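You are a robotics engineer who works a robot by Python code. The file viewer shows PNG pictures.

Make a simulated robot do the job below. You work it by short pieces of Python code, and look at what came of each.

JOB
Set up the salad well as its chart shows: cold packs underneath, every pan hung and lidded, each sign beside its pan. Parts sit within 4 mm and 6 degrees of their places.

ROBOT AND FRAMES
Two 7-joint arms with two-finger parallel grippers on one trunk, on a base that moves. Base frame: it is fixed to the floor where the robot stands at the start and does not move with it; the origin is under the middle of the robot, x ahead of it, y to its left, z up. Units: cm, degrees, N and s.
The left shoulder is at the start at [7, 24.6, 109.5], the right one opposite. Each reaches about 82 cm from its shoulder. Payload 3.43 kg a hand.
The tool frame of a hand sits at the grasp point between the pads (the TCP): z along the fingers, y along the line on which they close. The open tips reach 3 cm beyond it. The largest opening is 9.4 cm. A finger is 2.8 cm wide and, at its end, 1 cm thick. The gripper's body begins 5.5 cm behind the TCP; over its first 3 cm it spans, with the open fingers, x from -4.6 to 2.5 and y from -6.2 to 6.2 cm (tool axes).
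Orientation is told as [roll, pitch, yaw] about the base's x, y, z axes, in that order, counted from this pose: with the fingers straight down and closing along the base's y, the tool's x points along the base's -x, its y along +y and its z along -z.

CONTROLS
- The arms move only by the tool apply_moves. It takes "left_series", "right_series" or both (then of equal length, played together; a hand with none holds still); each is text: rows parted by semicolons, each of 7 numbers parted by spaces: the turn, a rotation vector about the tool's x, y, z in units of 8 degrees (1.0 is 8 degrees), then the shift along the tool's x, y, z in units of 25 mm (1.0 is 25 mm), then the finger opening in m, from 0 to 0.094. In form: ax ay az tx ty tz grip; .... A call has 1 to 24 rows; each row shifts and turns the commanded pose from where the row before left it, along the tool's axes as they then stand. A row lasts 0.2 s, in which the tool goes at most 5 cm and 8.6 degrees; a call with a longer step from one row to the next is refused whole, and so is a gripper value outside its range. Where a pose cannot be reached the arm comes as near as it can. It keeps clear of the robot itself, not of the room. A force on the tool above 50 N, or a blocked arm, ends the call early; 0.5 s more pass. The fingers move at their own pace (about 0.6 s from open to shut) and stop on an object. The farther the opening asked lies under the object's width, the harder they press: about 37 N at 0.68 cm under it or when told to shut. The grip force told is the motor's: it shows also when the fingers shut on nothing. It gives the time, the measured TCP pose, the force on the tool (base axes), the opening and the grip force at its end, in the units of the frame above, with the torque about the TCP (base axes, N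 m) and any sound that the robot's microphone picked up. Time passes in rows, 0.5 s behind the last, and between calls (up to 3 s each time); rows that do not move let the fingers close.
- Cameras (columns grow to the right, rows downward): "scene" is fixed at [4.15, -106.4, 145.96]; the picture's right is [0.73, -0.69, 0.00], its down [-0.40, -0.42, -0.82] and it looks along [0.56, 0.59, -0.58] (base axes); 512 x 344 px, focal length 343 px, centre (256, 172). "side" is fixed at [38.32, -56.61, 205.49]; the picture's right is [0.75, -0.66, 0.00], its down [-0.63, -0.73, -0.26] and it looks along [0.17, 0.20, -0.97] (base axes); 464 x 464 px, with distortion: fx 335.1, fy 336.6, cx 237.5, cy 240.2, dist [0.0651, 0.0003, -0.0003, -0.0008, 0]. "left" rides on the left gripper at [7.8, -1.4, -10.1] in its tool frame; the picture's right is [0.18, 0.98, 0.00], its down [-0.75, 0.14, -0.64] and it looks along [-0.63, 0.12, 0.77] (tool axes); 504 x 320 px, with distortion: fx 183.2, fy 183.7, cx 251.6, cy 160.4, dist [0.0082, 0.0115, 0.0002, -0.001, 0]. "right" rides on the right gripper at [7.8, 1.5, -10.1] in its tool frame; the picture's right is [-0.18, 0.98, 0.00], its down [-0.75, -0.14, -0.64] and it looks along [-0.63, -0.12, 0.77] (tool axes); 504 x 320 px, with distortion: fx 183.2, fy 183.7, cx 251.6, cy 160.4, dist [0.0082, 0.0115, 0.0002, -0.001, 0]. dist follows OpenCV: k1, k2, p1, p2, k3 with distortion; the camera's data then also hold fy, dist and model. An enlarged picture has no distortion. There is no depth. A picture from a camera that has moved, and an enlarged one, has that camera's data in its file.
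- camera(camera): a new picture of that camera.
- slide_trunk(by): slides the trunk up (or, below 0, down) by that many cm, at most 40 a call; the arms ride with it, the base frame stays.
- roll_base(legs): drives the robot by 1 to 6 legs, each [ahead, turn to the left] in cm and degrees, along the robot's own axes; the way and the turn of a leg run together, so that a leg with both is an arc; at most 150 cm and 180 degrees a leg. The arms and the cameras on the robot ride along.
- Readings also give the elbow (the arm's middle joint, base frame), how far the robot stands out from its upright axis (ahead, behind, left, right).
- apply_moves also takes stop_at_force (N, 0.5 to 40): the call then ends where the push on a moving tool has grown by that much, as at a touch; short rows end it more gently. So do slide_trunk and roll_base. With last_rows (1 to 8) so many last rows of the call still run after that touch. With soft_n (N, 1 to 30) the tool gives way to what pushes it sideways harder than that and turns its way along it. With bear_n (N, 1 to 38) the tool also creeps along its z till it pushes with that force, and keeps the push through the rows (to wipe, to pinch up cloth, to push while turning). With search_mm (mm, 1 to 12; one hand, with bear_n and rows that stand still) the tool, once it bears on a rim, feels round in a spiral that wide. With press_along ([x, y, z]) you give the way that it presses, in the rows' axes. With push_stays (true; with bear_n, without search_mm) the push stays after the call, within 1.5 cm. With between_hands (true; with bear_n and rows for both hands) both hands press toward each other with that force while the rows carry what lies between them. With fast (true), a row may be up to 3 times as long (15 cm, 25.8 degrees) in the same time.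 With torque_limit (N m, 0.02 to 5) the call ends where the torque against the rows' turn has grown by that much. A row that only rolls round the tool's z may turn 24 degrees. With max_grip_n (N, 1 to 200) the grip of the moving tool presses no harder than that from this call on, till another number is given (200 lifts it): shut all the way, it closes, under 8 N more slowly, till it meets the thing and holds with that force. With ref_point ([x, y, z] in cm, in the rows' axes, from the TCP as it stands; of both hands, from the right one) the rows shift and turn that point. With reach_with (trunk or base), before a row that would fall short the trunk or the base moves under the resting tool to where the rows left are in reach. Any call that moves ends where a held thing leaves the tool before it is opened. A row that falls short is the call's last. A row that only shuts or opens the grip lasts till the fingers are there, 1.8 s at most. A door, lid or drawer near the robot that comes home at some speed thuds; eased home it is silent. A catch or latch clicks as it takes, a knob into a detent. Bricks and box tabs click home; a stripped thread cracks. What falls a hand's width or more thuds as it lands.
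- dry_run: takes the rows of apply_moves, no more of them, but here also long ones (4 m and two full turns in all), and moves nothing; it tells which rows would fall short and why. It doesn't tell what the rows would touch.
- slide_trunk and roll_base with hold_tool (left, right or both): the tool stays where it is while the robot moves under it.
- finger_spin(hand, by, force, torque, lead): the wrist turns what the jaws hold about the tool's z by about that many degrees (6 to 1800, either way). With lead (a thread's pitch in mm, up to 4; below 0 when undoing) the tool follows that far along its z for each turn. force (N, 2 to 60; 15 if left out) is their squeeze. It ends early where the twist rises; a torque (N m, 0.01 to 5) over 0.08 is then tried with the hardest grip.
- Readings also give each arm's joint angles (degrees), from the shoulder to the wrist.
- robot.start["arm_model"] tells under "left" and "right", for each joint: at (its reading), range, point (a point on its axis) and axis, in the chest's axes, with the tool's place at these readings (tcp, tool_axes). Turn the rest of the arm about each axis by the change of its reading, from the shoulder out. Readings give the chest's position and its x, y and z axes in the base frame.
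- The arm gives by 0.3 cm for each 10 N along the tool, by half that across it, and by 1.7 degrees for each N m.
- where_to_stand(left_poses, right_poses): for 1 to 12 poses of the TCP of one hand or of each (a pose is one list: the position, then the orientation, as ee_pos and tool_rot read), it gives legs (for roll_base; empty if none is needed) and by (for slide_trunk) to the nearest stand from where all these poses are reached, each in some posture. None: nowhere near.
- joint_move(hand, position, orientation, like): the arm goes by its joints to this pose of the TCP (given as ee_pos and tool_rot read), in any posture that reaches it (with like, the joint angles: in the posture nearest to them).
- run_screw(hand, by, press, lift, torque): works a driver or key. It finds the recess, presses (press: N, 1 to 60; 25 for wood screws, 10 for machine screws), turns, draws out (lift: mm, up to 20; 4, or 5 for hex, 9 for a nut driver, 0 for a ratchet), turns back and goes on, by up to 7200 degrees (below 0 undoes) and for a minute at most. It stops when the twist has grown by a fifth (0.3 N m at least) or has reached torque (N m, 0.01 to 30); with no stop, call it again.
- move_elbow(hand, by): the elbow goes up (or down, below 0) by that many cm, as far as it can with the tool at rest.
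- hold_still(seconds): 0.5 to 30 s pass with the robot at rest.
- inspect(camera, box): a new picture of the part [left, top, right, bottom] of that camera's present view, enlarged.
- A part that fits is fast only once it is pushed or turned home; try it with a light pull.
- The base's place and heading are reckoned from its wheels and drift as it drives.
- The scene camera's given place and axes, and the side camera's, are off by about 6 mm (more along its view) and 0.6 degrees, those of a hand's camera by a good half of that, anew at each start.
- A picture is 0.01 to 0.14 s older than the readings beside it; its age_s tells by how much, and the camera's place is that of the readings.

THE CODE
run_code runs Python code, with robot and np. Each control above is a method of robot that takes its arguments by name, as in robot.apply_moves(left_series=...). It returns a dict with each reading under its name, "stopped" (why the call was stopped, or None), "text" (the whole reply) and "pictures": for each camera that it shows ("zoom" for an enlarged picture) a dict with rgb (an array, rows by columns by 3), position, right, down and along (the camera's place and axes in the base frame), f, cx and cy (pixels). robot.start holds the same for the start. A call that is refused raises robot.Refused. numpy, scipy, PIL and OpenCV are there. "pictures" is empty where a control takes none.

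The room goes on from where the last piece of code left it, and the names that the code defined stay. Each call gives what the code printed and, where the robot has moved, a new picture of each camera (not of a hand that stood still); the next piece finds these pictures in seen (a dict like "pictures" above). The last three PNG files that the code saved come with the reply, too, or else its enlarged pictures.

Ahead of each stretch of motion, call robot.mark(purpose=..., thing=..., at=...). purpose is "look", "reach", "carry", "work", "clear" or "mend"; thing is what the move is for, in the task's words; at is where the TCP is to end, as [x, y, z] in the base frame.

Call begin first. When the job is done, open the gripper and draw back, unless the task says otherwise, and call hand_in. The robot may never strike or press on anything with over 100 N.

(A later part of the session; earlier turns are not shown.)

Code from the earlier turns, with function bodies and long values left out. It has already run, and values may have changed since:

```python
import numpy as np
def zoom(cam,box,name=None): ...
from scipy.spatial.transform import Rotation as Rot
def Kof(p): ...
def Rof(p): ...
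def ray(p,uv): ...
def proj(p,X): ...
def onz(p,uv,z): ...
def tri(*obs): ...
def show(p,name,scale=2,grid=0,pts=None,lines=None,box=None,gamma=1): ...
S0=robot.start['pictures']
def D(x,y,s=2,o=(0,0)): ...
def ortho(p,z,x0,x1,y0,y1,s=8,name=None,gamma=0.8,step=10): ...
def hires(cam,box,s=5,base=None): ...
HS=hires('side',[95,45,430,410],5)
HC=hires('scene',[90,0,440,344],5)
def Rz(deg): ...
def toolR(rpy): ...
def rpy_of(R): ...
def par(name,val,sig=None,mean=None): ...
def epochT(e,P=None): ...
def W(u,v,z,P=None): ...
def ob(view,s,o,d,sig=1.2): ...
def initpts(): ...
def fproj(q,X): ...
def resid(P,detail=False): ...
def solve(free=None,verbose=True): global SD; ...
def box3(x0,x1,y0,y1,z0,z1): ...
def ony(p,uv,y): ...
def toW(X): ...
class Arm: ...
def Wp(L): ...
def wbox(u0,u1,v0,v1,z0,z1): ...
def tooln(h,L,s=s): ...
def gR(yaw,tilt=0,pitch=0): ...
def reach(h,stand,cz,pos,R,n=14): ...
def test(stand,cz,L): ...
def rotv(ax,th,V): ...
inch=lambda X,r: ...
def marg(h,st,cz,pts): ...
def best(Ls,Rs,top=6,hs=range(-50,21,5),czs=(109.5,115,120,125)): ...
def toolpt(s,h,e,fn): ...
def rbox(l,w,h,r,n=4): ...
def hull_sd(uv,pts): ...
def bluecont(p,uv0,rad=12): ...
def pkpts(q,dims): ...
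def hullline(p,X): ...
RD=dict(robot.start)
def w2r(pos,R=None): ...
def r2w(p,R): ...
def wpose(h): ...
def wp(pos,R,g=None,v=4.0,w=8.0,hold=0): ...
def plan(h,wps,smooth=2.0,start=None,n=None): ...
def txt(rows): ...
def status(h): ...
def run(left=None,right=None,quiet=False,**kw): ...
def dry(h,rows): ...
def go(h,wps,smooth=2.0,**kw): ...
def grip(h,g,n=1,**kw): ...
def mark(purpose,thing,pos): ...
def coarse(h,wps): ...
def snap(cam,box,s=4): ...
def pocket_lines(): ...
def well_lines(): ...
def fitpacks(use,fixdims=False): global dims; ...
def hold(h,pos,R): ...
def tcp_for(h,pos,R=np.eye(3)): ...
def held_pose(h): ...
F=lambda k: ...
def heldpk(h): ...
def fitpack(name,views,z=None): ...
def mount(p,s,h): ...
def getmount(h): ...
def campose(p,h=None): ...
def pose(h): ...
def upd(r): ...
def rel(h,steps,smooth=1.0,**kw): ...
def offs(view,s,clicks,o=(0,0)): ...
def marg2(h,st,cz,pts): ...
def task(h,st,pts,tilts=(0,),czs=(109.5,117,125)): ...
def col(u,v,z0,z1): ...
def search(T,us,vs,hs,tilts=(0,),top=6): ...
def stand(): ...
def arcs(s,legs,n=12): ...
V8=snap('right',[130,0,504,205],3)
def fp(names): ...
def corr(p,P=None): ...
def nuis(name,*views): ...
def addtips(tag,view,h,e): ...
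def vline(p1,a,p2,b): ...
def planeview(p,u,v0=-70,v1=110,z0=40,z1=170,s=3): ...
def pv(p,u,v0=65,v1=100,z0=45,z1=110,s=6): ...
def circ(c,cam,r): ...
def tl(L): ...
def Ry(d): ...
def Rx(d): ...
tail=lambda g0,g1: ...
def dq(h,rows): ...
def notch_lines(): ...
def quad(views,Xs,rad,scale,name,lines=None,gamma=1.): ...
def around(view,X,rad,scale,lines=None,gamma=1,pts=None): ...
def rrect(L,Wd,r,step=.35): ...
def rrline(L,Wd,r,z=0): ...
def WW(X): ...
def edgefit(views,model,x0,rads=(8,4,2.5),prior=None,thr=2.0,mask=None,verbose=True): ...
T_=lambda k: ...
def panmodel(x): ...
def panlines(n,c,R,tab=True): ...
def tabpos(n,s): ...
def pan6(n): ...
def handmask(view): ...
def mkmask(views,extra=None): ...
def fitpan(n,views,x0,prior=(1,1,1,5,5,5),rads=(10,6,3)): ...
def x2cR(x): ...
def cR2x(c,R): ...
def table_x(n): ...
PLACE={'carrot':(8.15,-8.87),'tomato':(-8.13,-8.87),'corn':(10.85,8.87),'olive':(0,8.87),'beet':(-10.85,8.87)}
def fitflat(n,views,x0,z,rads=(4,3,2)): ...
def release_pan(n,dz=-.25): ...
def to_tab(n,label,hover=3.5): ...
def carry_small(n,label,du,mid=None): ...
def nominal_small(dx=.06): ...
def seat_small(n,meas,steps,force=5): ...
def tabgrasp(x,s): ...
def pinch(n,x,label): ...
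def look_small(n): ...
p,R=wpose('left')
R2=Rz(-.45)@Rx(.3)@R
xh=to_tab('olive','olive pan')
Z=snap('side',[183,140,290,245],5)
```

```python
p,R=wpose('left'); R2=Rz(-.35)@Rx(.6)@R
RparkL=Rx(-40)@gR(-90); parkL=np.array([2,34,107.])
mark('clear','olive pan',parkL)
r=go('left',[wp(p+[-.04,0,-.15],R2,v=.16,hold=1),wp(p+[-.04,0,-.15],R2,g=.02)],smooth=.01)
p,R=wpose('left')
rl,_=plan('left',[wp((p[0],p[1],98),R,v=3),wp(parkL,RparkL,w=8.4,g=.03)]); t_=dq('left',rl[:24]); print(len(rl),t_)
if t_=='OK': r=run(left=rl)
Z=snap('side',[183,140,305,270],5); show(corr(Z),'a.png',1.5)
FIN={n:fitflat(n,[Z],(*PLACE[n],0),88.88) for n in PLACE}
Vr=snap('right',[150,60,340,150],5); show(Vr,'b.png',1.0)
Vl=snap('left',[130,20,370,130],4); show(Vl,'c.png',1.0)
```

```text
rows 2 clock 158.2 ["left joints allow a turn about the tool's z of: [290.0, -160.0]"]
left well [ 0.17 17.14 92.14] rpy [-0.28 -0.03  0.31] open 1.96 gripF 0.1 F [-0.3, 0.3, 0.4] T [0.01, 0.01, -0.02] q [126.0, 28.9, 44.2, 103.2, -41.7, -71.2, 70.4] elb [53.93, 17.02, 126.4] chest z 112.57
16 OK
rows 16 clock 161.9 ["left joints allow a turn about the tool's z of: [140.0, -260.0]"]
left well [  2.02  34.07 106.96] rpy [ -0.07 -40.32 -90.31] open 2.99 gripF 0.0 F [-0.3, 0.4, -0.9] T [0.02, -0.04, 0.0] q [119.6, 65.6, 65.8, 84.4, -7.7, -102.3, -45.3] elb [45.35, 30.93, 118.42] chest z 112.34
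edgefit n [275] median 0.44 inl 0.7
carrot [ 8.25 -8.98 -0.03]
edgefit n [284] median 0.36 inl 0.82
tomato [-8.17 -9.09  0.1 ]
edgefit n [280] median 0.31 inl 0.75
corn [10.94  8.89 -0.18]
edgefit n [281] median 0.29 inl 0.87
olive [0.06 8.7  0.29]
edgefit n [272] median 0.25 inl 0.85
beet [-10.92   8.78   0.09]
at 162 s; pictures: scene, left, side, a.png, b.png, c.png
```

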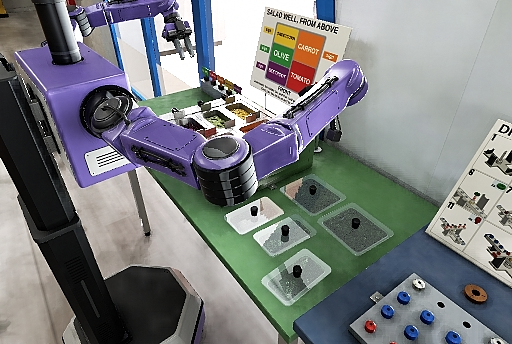

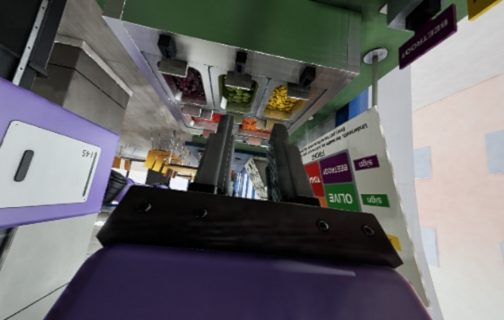

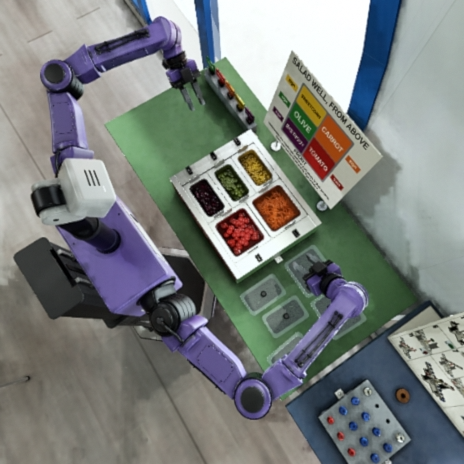

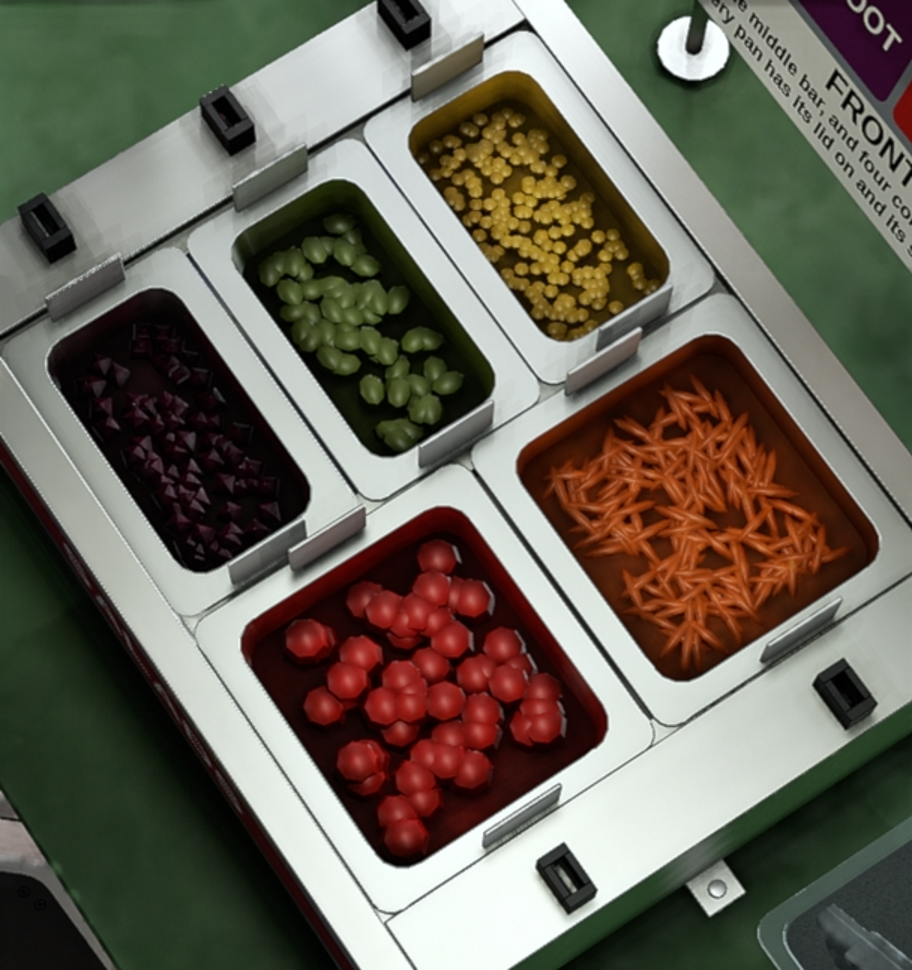

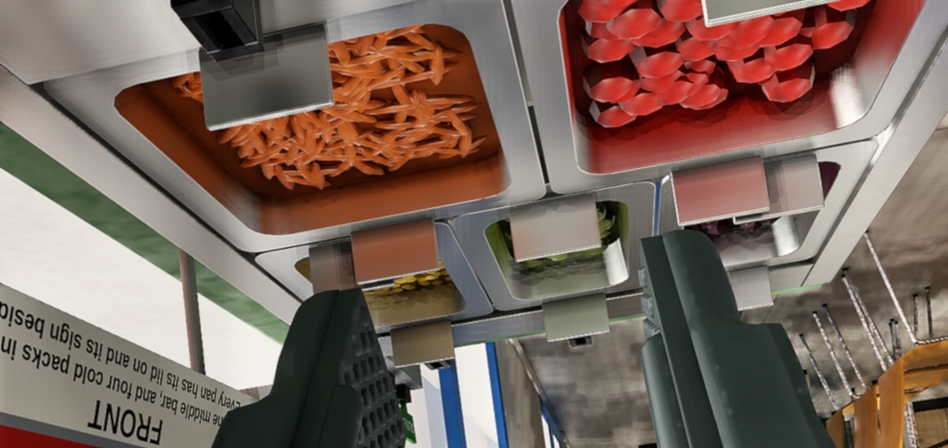

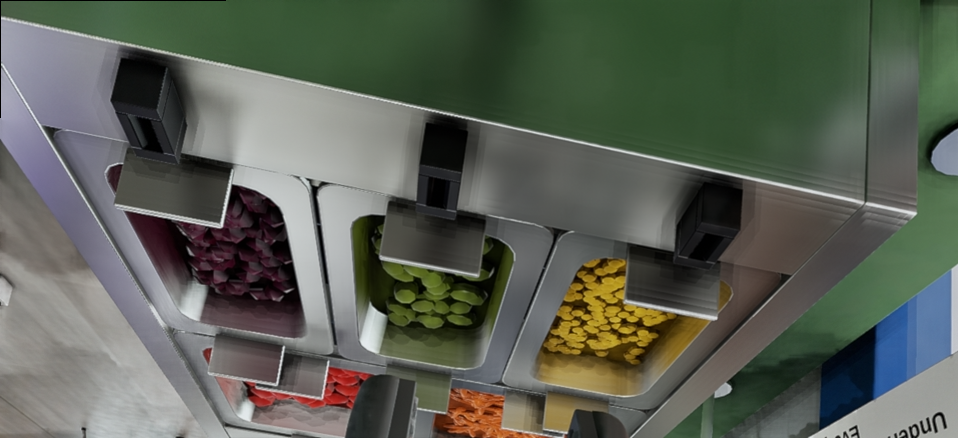

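```python
LID={'l1':np.r_[T_('kn1')[:2],90],'l2':np.r_[T_('kn2')[:2],90],'l3':np.r_[T_('kn3')[:2],90],'l4':np.r_[T_('kn4')[:2],0],'l5':np.r_[T_('kn5')[:2],-5]}
LB={'l1':0,'l2':0,'l3':0,'l4':1,'l5':1}
_=ortho(corr(HS),79,35,85,-90,-44,20,'a.png',step=10)
def lidmodel(x):
    L,Ws,Wl,rc,zl_=x[:5];P=[];T=[]
    for j,n in enumerate(LID):
        q=x[5+3*j:8+3*j];pp,tt=rrect(L,Wl if LB[n] else Ws,rc);P.append(pp@Rz(q[2]).T+[q[0],q[1],zl_]);T.append(tt@Rz(q[2]).T)
    return np.vstack(P),np.vstack(T)
x0=np.r_[15.9,9.2,14.6,1.2,79.0,np.concatenate(list(LID.values()))]
x=edgefit([HS,HC,V8],lidmodel,x0,rads=(7,5,3,2),thr=1.0); LD=x[:5]; print(LD)
for j,n in enumerate(LID): LID[n]=x[5+3*j:8+3*j]; print(n,LID[n],T_('kn'+n[1]))
def lidlines(n,c,R): return [WW(rrline(LD[0],LD[2] if LB[n] else LD[1],LD[3])@R.T+c)]
alll=sum([lidlines(n,np.r_[LID[n][:2],LD[4]],Rz(LID[n][2])) for n in LID],[])
show(corr(HS),'a.png',1.3,box=(700,960,1400,1690),lines=alll,gamma=.8); show(corr(HC),'b.png',1.2,box=(640,840,1540,1540),lines=alll,gamma=.8)
show(corr(HC),'c.png',5,box=(940,1280,1130,1440),gamma=.6)
```

```text
edgefit n [680, 671, 318] median 0.26 inl 0.84
[15.66  9.34 14.85  1.29 78.95]
l1 [-12.74 -31.78  90.  ] [-12.75 -31.74  81.34]
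l2 [-10.48 -42.87  88.26] [-10.48 -42.84  81.27]
l3 [-16.8  -54.77  94.47] [-16.87 -54.7   81.41]
l4 [  7.48 -34.54  -0.01] [  7.57 -34.5   81.26]
l5 [  6.79 -52.06  -2.83] [  6.8  -52.    81.37]
at 162 s; pictures: a.png, b.png, c.png
```

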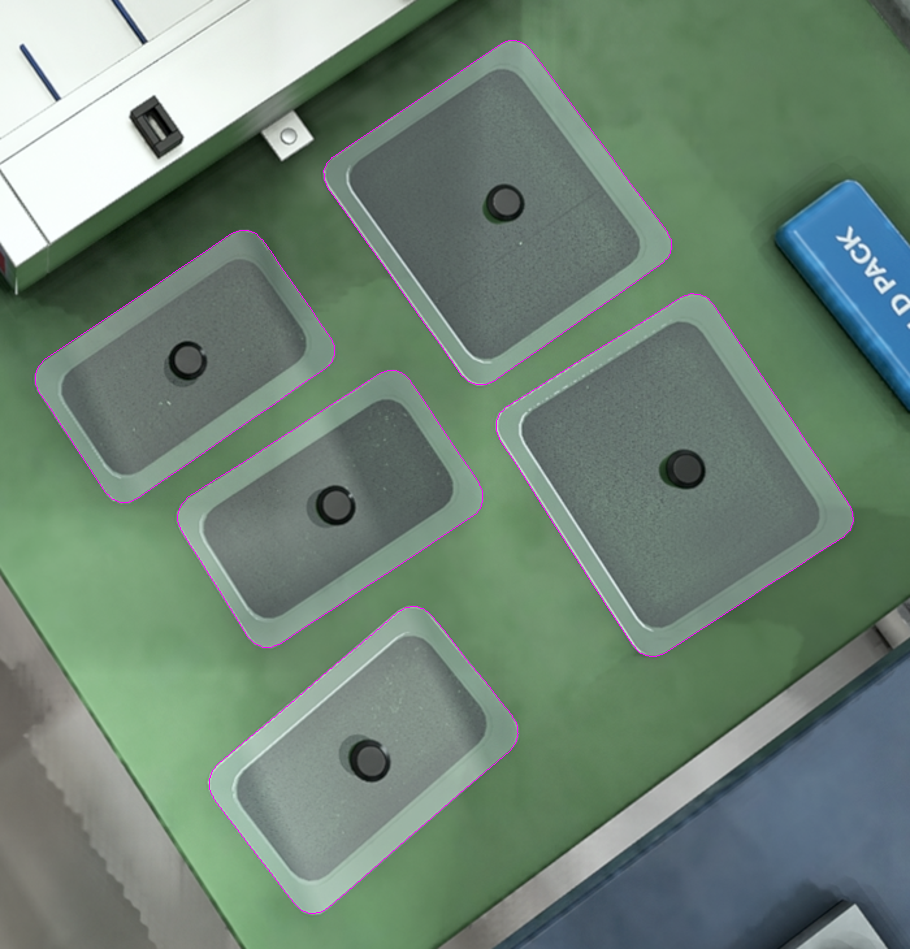

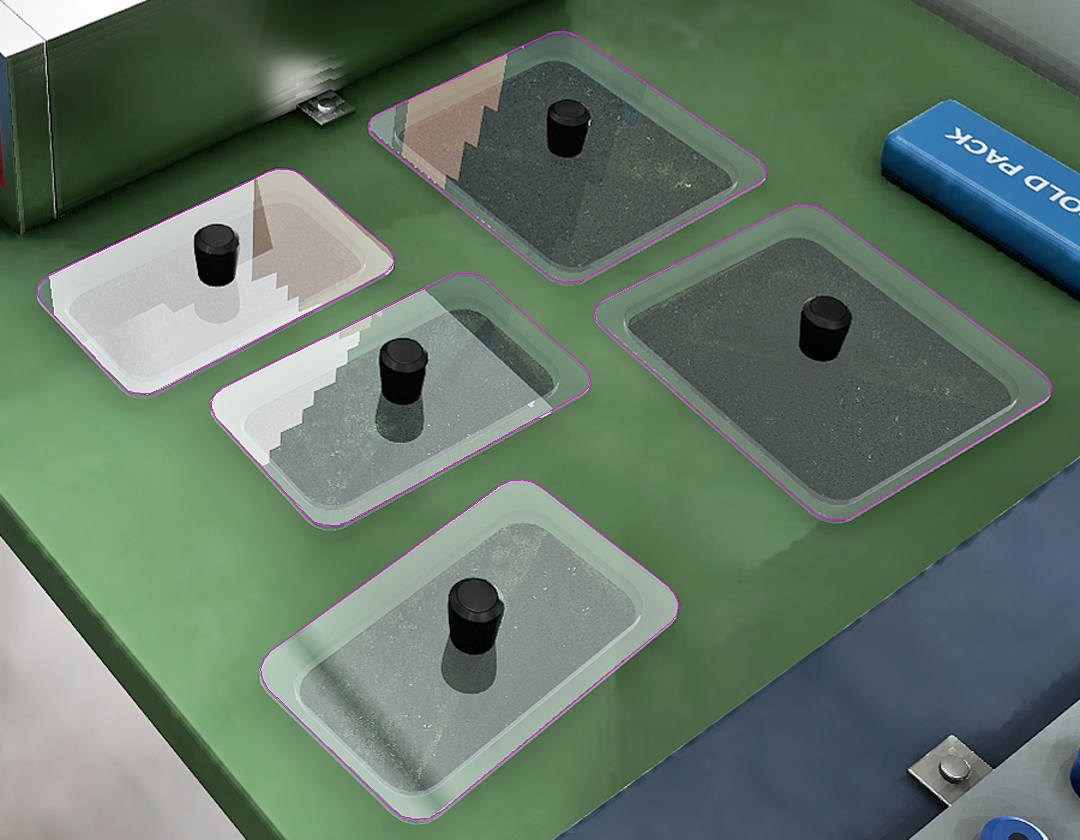

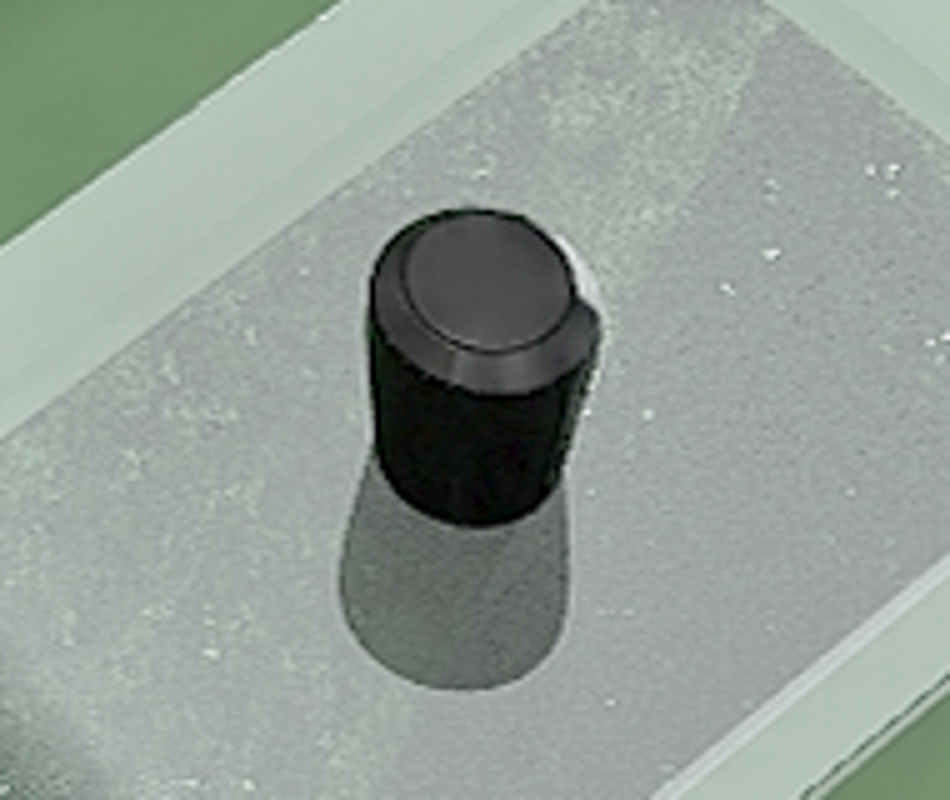

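```python
def lid_x(n): return np.r_[LID[n][:2],LD[4],0,0,LID[n][2]]
def lid6(n):
    P0,T0=rrect(LD[0],LD[2] if LB[n] else LD[1],LD[3])
    def m(x):
        R=Rot.from_euler('xyz',x[3:6],degrees=True).as_matrix(); return P0@R.T+x[:3],T0@R.T
    return m
def knoblines(c,R):
    a=np.linspace(0,2*np.pi,17); return [WW(np.c_[r*np.cos(a),r*np.sin(a),np.full(17,z)]@R.T+c) for r,z in((.75,2.38),(.85,0))]
def to_lid(n,yaw,pre=None,hover=3.2):
    q=LID[n]; gt=np.r_[q[:2],LD[4]+3.45]; Rg=gR(yaw+q[2]-(0 if LB[n] else 90))
    w=(pre or [])+[wp(gt+[0,0,11],Rg,v=4.8,w=8.4,g=.04),wp(gt+[0,0,hover],Rg,v=3)]
    rl,_=plan('right',w); t_=dq('right',rl[:24]); print(len(rl),t_,gt)
    if t_!='OK': return None
    mark('reach','lid',gt); run(right=rl)
    V=snap('right',[60,0,440,200],2.5); m=lid6(n)
    y=edgefit([V],lambda y:m(np.r_[y[0],y[1],LD[4],0,0,y[2]]),q,rads=(7,4,2),prior=(.5,.5,2),mask=mkmask([V]),thr=1.2); print(n,y,y-q)
    x=np.r_[y[:2],LD[4],0,0,y[2]]; show(corr(V),'c.png',1,50,lines=lidlines(n,*x2cR(x))+knoblines(*x2cR(x))); return x,Rg
res=to_lid('l4',90)
```

```text
10 OK [  7.48 -34.54  82.4 ]
rows 10 clock 164.5 ["right joints allow a turn about the tool's z of: [280.0, -140.0]"]
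right well [  7.34 -34.68  85.6 ] rpy [ 0.09 -0.24 90.  ] open 4.01 gripF 0.1 F [0.0, 0.6, 1.0] T [0.0, 0.0, 0.03] q [104.4, 60.2, 58.6, 87.8, -57.0, -84.9, -38.1] elb [41.53, -67.33, 114.79] chest z 112.05
edgefit n [88] median 0.22 inl 0.87
l4 [  7.56 -34.44  -0.13] [ 0.08  0.09 -0.12]
at 164 s; pictures: scene, right, side, c.png
```

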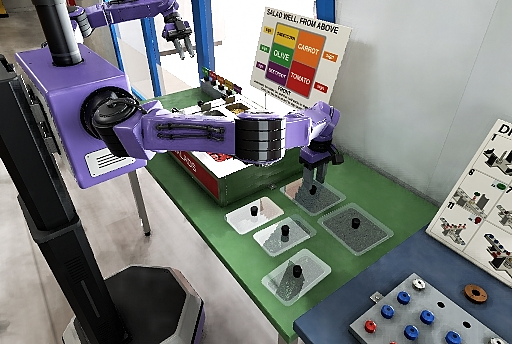

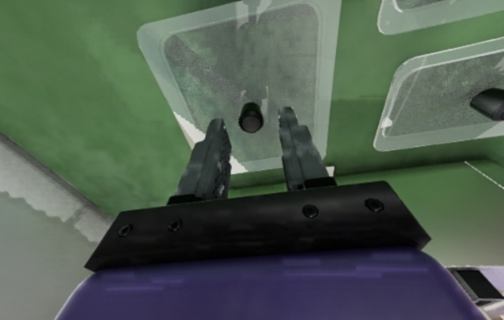

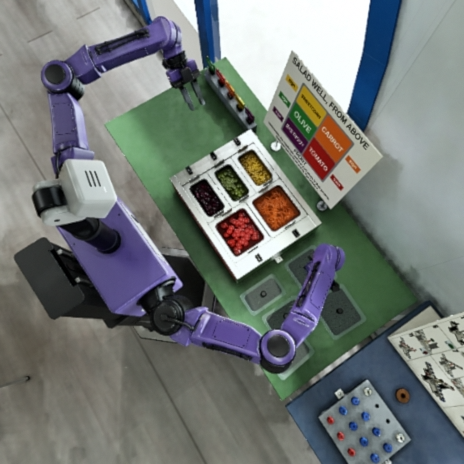

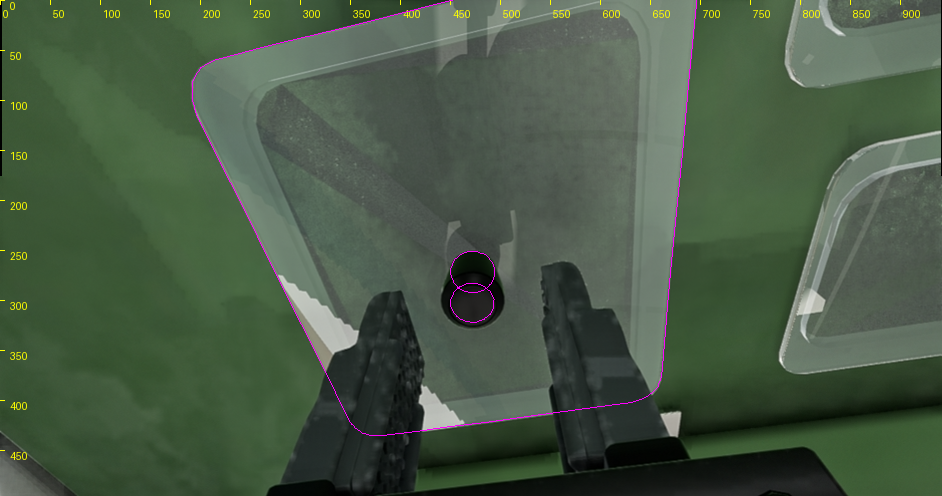

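```python
ZLID=89.17
def grab_lid(n,x,Rg):
    gt=np.r_[x[:2],LD[4]+3.45]
    rl,_=plan('right',[wp(gt,Rg,v=1.4)],smooth=1.5); run(right=np.vstack([rl]+tail(.04,.013)))
    if not 1.6<RD['right_opening']<2.4: print('BAD GRIP'); return False
    V=snap('right',[40,0,460,200],2.5); m=lid6(n)
    y=edgefit([V],m,x,rads=(14,8,4,2),prior=(.5,.5,.1,1,1,2),mask=mkmask([V]),thr=1.2); print(n,y); hold('right',*x2cR(y))
    show(corr(V),'b.png',.8,50,lines=lidlines(n,*x2cR(y))); return True
def carry_lid(n,pan,yawlid,mid=None):
    p,R=wpose('right'); tp,tR=tcp_for('right',np.r_[FIN[pan][:2],ZLID],Rz(yawlid+FIN[pan][2]))
    w=[wp((p[0],p[1],97.6),R,v=4)]+(mid or [])+[wp((tp[0],tp[1],97.6),tR,v=4.6,w=8.4),wp(tp+[0,0,3.4],tR,v=2)]
    rl,_=plan('right',w); t_=dq('right',rl[:24]); print(len(rl),t_,tp,rpy_of(tR))
    if t_!='OK': return False
    mark('carry','lid',tp); run(right=rl); return look_lid(n,pan)
def look_lid(n,pan):
    V=snap('right',[0,0,504,200],2.5); c,Rl=held_pose('right'); print('lid by hand',cR2x(c,Rl))
    m=pan6(pan); y=edgefit([V],lambda y:m(np.r_[y[0],y[1],88.88,0,0,y[2]]),FIN[pan],rads=(6,3,2),prior=(.3,.3,1),mask=mkmask([V])); print('pan seen',y,'known',FIN[pan])
    show(corr(V),'a.png',1,50,lines=lidlines(n,c,Rl)+panlines(pan,np.r_[y[:2],88.88],Rz(y[2]))); return y
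if grab_lid('l4',*res): y=carry_lid('l4','carrot',0)
```

```text
rows 7 clock 166.8 ["right joints allow a turn about the tool's z of: [280.0, -130.0]"]
right well [  7.59 -34.37  82.  ] rpy [-0.05  0.33 90.19] open 2.06 gripF 36.2 F [-0.3, -0.1, -0.5] T [-0.05, 0.0, 0.03] q [100.9, 57.8, 57.3, 85.8, -59.7, -79.5, -39.4] elb [42.39, -66.85, 113.76] chest z 112.05
edgefit n [86] median 0.02 inl 0.95
l4 [  7.63 -34.53  78.78  -0.06   0.65   0.16]
in hand [ 0.15 -0.04  3.23] [-179.73   -0.69  -89.97]
13 OK [ 8.17 -8.82 92.4 ] [-0.69  0.27 89.99]
rows 13 clock 169.9 ["right joints allow a turn about the tool's z of: [230.0, -200.0]"]
right well [ 8.2  -8.89 96.23] rpy [-0.89  0.36 90.  ] open 2.06 gripF 36.9 F [-0.2, -0.3, -0.6] T [0.01, -0.02, 0.03] q [113.2, 27.0, 62.9, 84.2, -40.9, -91.8, -9.6] elb [51.32, -55.04, 121.2] chest z 111.97
lid by hand [ 8.29 -9.06 93.   -0.08 -0.19 -0.03]
edgefit n [137] median 0.92 inl 0.51
pan seen [ 8.24 -9.01 -0.07] known [ 8.25 -8.98 -0.03]
at 170 s; pictures: scene, right, side, b.png, a.png
```

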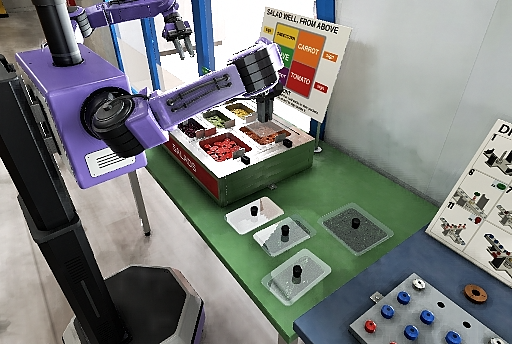

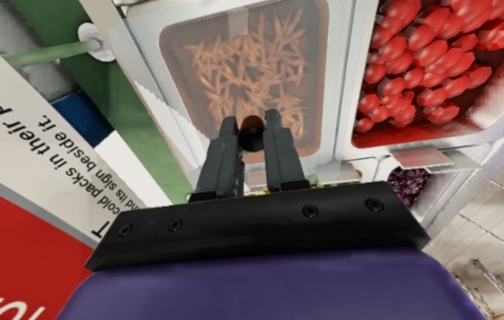

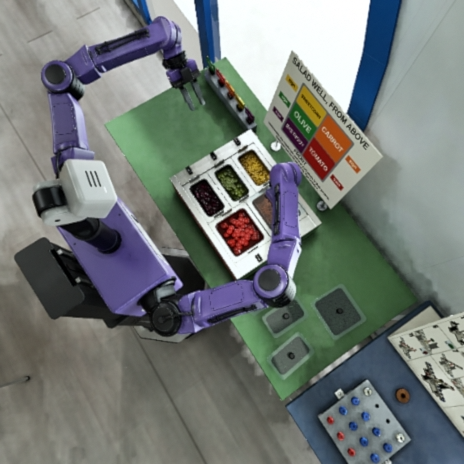

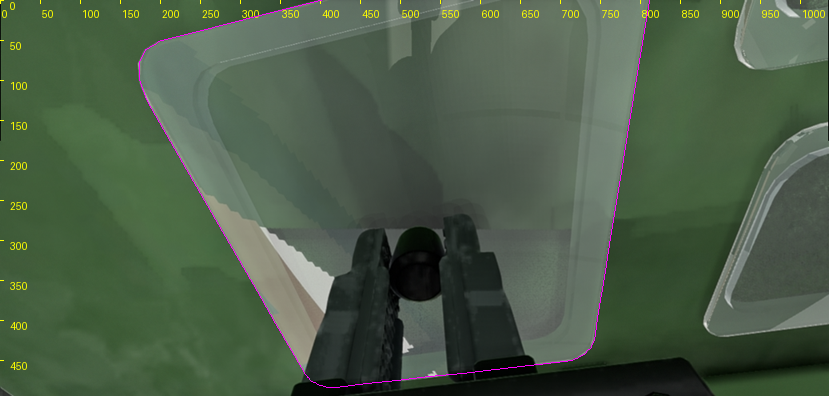

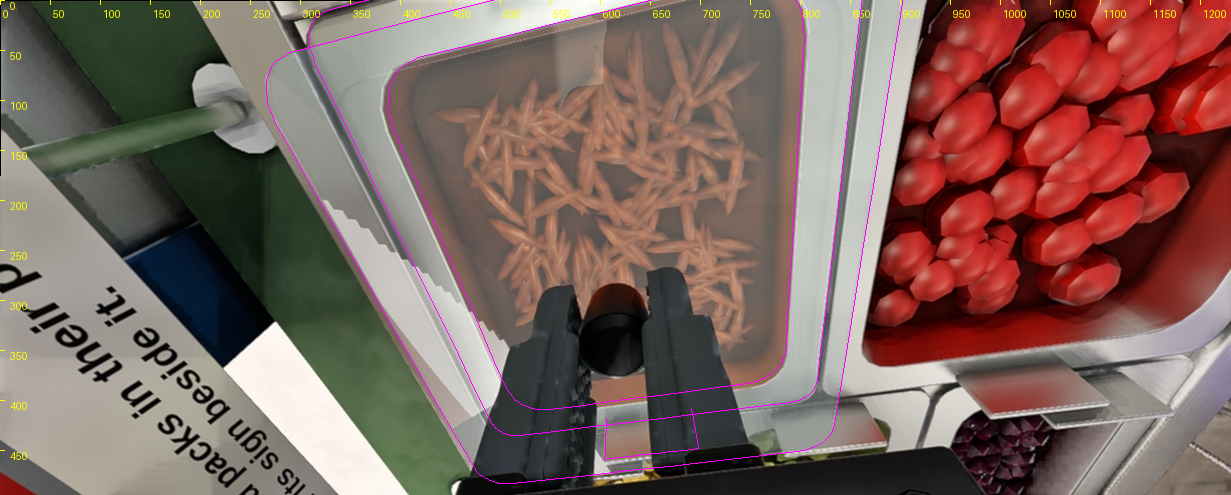

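```python
def set_lid(n,pan,y):
    tgt=(np.array(y[:2])+FIN[pan][:2])/2; c,Rl=held_pose('right'); yaw=np.degrees(np.arctan2(Rl[1,0],Rl[0,0])); yaw=round(yaw/180)*180+FIN[pan][2]
    w=[wp(*tcp_for('right',np.r_[tgt,z],Rz(yaw)),v=v) for z,v in((91.9,.5),(88.55,.5))]
    r=go('right',w,smooth=1,stop_at_force=4); print('lid',cR2x(*held_pose('right')))
    return r
r=set_lid('l4','carrot',y)
V=snap('right',[40,0,460,200],2.5); show(V,'a.png',1)
```

```text
STOPPED stopped in row 10 (right hand): the force on the tool changed by as much as was asked; the commanded pose now lies on the row's line, as far along as the tool got
rows 10 clock 172.5 ["right joints allow a turn about the tool's z of: [230.0, -180.0]", "stopped in row 10 (right hand): the force on the tool changed by as much as was asked; the commanded pose now lies on the row's line, as far along as the tool got"]
right well [ 8.16 -8.71 92.45] rpy [-0.34  0.07 89.93] open 2.06 gripF 36.2 F [0.1, 0.0, -0.6] T [0.0, 0.01, 0.02] q [109.4, 26.8, 62.4, 84.1, -44.6, -88.0, -10.5] elb [52.0, -55.2, 119.73] chest z 111.86
lid [ 8.22 -8.86 89.22  0.2   0.36 -0.09]
at 172 s; pictures: scene, right, side, a.png
```

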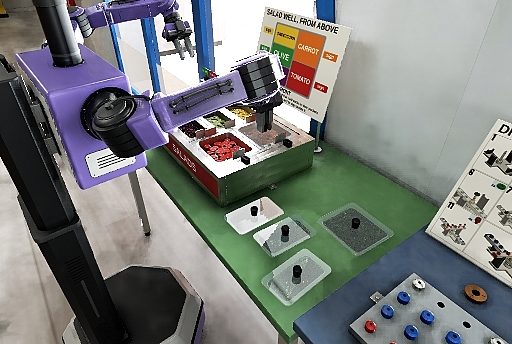

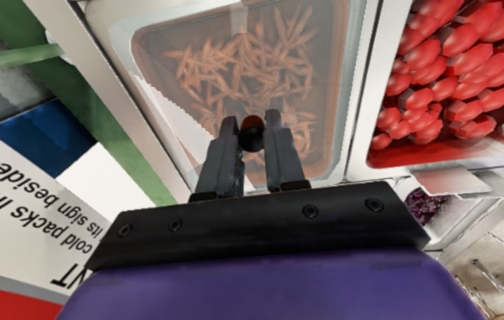

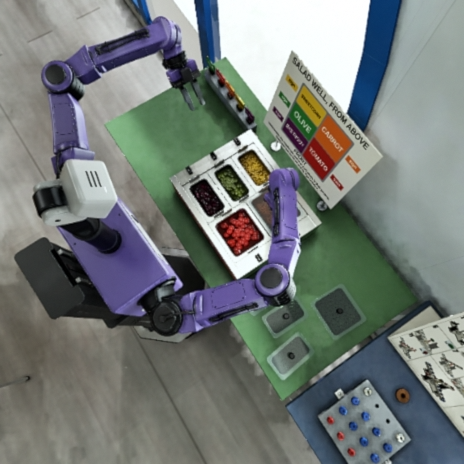

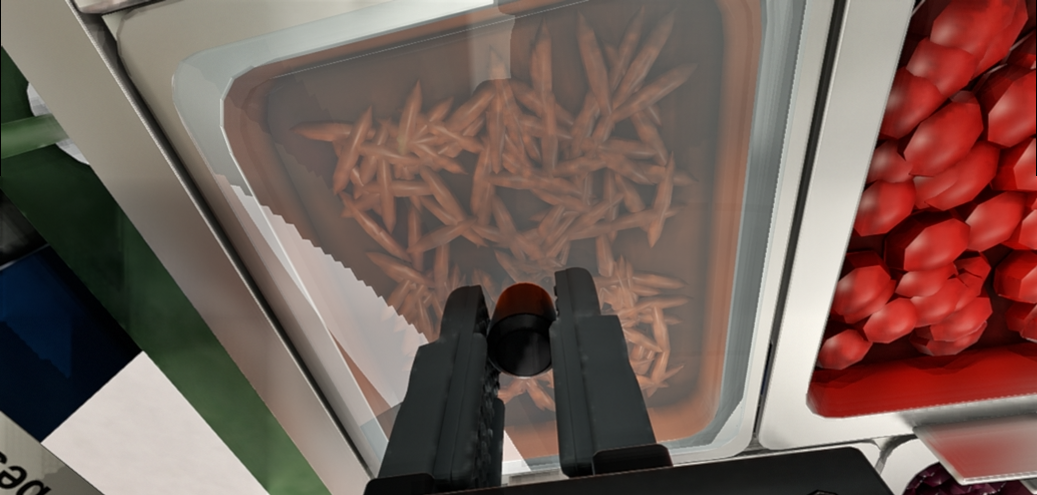

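```python
def leave_lid():
    p,R=wpose('right'); mark('clear','lid',p+[0,0,5]); run(right=[np.r_[np.zeros(6),.04]],quiet=True)
    return [wp((p[0],p[1],97.5),R,v=3)]
def to_lid(n,yaw,pre=None,hover=3.2,zt=15):
    q=LID[n]; gt=np.r_[q[:2],LD[4]+3.55]; Rg=gR(yaw+q[2]-(0 if LB[n] else 90))
    w=(pre or [])+[wp(gt+[0,0,zt],Rg,v=4.8,w=8.4,g=.04),wp(gt+[0,0,hover],Rg,v=3.5)]
    rl,_=plan('right',w); t_=dq('right',rl[:24]); print(len(rl),t_,gt)
    if t_!='OK': return None
    mark('reach','lid',gt); run(right=rl)
    V=snap('right',[60,0,440,200],2.5); m=lid6(n)
    y=edgefit([V],lambda y:m(np.r_[y[0],y[1],LD[4],0,0,y[2]]),q,rads=(7,4,2),prior=(.5,.5,2),mask=mkmask([V]),thr=1.2); print(n,y,y-q)
    x=np.r_[y[:2],LD[4],0,0,y[2]]; show(corr(V),'c.png',.8,50,lines=lidlines(n,*x2cR(x))+knoblines(*x2cR(x))); return x,Rg
def check_lid(n,pan,name='a.png'):
    c=corr(dict(S0['side'],cam='side')); uv=proj(c,W(*FIN[pan][:2],89))[0]
    Z=snap('side',[uv[0]-40,uv[1]-40,uv[0]+40,uv[1]+40],5.5); m=lid6(n)
    y=edgefit([Z],lambda y:m(np.r_[y[0],y[1],ZLID,0,0,y[2]]),FIN[pan],rads=(3,2),prior=(.5,.5,2),thr=1.); print('lid on',pan,y-FIN[pan])
    show(corr(Z),name,1.5)
res=to_lid('l5',90,leave_lid(),zt=12)
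check_lid('l4','carrot')
```

```text
16 OK [  6.79 -52.06  82.5 ]
rows 16 clock 176.8 ["right joints allow a turn about the tool's z of: [280.0, -110.0]"]
right well [  6.79 -52.08  85.79] rpy [-0.29  0.08 87.13] open 3.94 gripF 0.1 F [0.3, -0.1, -0.6] T [0.0, -0.03, 0.02] q [103.2, 68.4, 57.9, 68.3, -52.4, -87.2, -61.6] elb [37.87, -69.05, 113.78] chest z 112.35
edgefit n [77] median 0.31 inl 0.79
l5 [  7.03 -51.91  -3.03] [ 0.25  0.15 -0.19]
edgefit n [131] median 0.45 inl 0.7
lid on carrot [-0.08  0.06 -0.22]
at 177 s; pictures: scene, right, side, c.png, a.png
```

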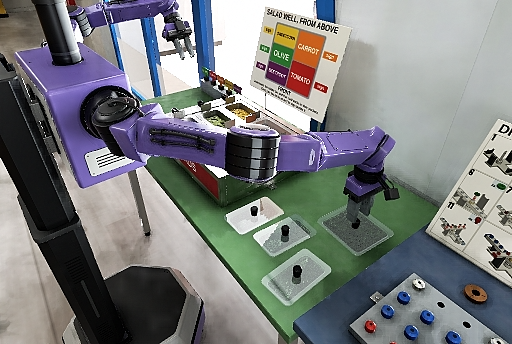

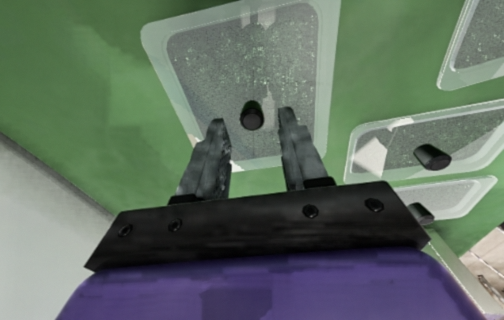

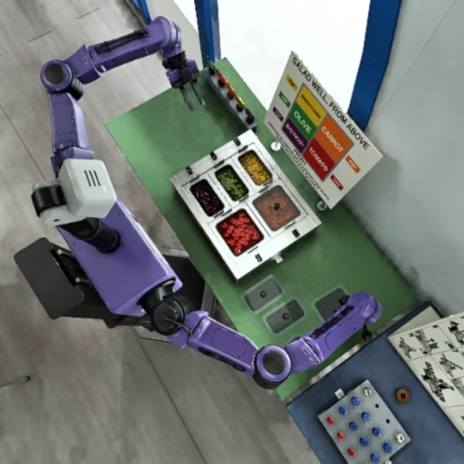

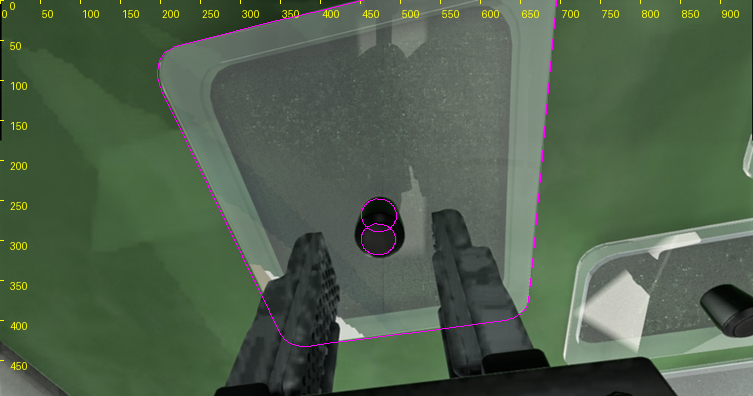

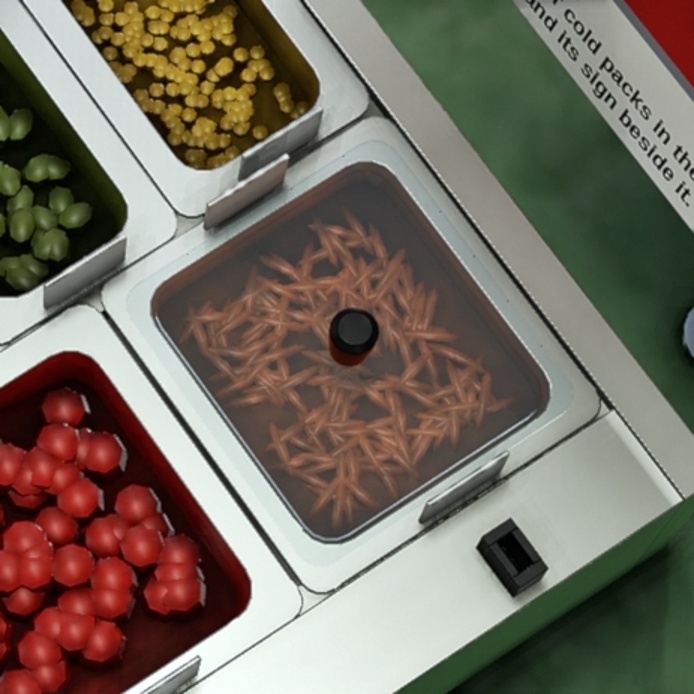

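```python
def grab_lid(n,x,Rg):
    gt=np.r_[x[:2],LD[4]+3.55]
    rl,_=plan('right',[wp(gt,Rg,v=1.4)],smooth=1.5); run(right=np.vstack([rl]+tail(.04,.013)))
    if not 1.6<RD['right_opening']<2.4: print('BAD GRIP'); return False
    V=snap('right',[40,0,460,200],2.5); m=lid6(n)
    y=edgefit([V],lambda y:m(np.r_[y[:3],0,0,y[3]]),np.r_[x[:3],x[5]],rads=(14,8,4,2),prior=(.5,.5,.1,2),mask=mkmask([V]),thr=1.2); print(n,y); y=np.r_[y[:3],0,0,y[3]]; hold('right',*x2cR(y))
    show(corr(V),'b.png',.8,50,lines=lidlines(n,*x2cR(y))); return True
if grab_lid('l5',*res): y=carry_lid('l5','tomato',0)
```

```text
rows 7 clock 178.7 ["right joints allow a turn about the tool's z of: [280.0, -110.0]"]
right well [  7.01 -52.02  82.49] rpy [ 0.19 -0.27 87.06] open 2.08 gripF 30.3 F [-0.7, -1.0, -0.2] T [0.01, -0.09, 0.0] q [98.7, 65.7, 56.8, 64.9, -51.5, -81.9, -65.1] elb [38.94, -68.73, 112.9] chest z 112.35
edgefit n [90] median 0.22 inl 0.98
l5 [  7.01 -51.95  78.93  -2.97]
in hand [-0.06 -0.01  3.56] [179.73   0.19 -89.97]
17 OK [-8.17 -9.16 92.73] [ 0.19 -0.27 90.13]
rows 17 clock 182.7 ["right joints allow a turn about the tool's z of: [240.0, -230.0]"]
right well [-8.1  -8.9  96.06] rpy [ 0.18 -0.06 90.14] open 2.08 gripF 29.9 F [0.6, 0.3, -1.8] T [-0.03, 0.02, 0.01] q [122.7, 41.1, 62.8, 122.8, -45.6, -87.7, 11.9] elb [46.0, -60.91, 123.41] chest z 111.76
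lid by hand [-8.1  -8.84 92.5  -0.21 -0.01  0.12]
edgefit n [165] median 0.62 inl 0.8
pan seen [-7.99 -9.09 -0.06] known [-8.17 -9.09  0.1 ]
at 183 s; pictures: scene, right, side, b.png, a.png
```

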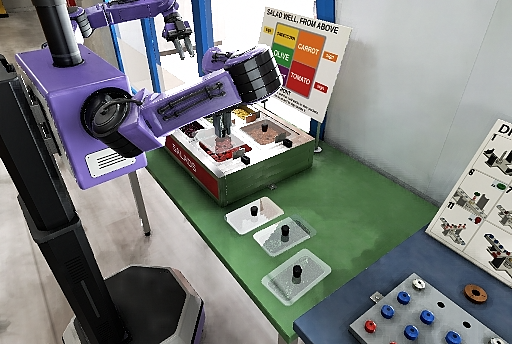

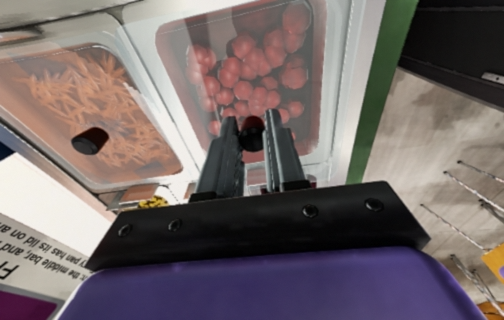

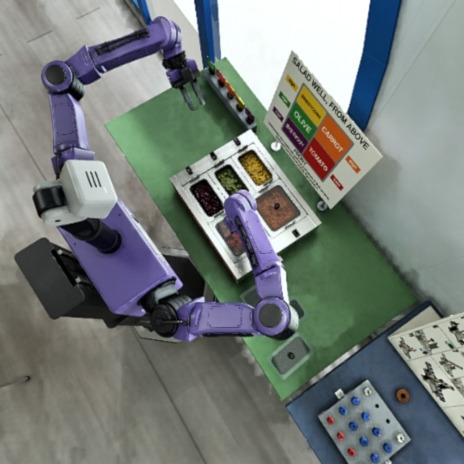

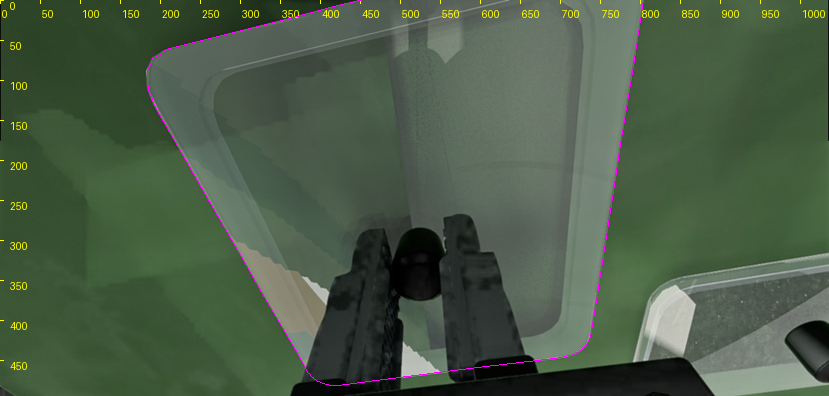

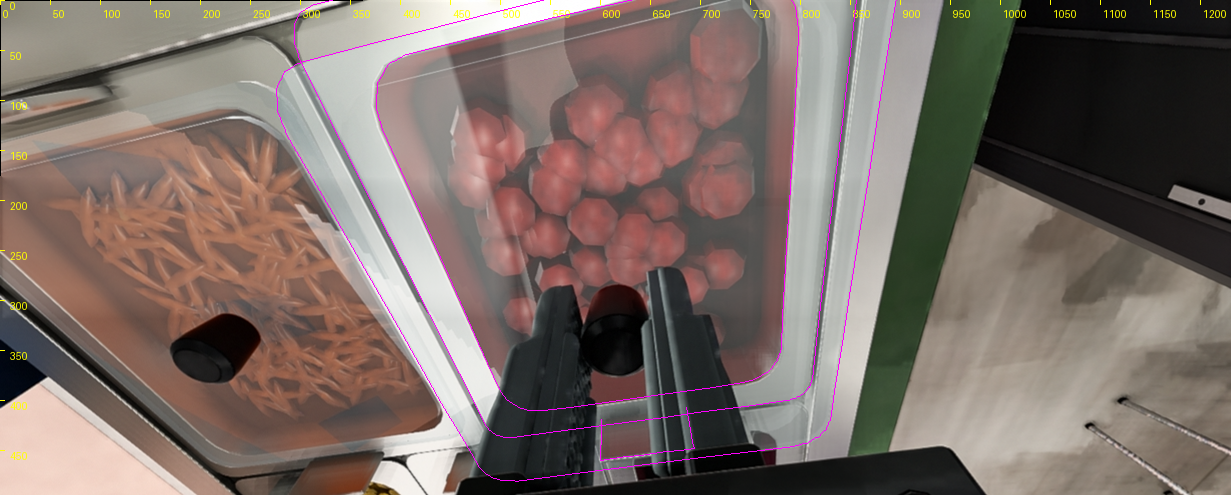

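```python
def set_lid(n,pan,y):
    tgt=.8*np.array(y[:2])+.2*FIN[pan][:2]; c,Rl=held_pose('right'); yaw=np.degrees(np.arctan2(Rl[1,0],Rl[0,0])); yaw=round(yaw/180)*180+(FIN[pan][2]+y[2])/2
    w=[wp(*tcp_for('right',np.r_[tgt,z],Rz(yaw)),v=v) for z,v in((91.9,.5),(88.55,.5))]
    r=go('right',w,smooth=1,stop_at_force=4); c=cR2x(*held_pose('right')); print('lid',c)
    return bool(r['stopped']) and c[2]<89.45
ok=set_lid('l5','tomato',y); print(ok)
if ok:
    pre=leave_lid()
    res=to_lid('l1',90,pre+[wp((-9,-29,97),gR(90),v=4.8)],zt=10)
    check_lid('l5','tomato')
```

```text
STOPPED stopped in row 10 (right hand): the force on the tool changed by as much as was asked; the commanded pose now lies on the row's line, as far along as the tool got
rows 10 clock 185.2 ["right joints allow a turn about the tool's z of: [240.0, -230.0]", "stopped in row 10 (right hand): the force on the tool changed by as much as was asked; the commanded pose now lies on the row's line, as far along as the tool got"]
right well [-8.25 -9.23 92.88] rpy [ 0.15 -0.31 90.04] open 2.08 gripF 29.9 F [-0.2, 0.4, -1.3] T [0.07, -0.04, -0.04] q [118.9, 41.2, 61.0, 123.4, -51.8, -84.3, 11.9] elb [46.78, -61.32, 122.04] chest z 111.99
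lid [-8.25 -9.15 89.32  0.04 -0.03  0.02]
True
11 OK [-12.74 -31.78  82.5 ]
rows 11 clock 188.6 ["right joints allow a turn about the tool's z of: [180.0, -160.0]"]
right well [-12.89 -31.77  85.7 ] rpy [ 0.16 -0.2  90.15] open 3.99 gripF 0.0 F [-0.1, 0.4, -0.7] T [0.04, 0.0, 0.0] q [125.7, 97.2, 40.6, 135.7, -71.7, -100.4, -14.9] elb [24.75, -71.43, 109.13] chest z 112.03
edgefit n [108] median 0.23 inl 0.69
l1 [-12.73 -31.79  90.23] [ 0.   -0.01  0.24]
edgefit n [134] median 0.38 inl 0.98
lid on tomato [-0.11 -0.11 -0.11]
at 189 s; pictures: scene, right, side, c.png, a.png
```

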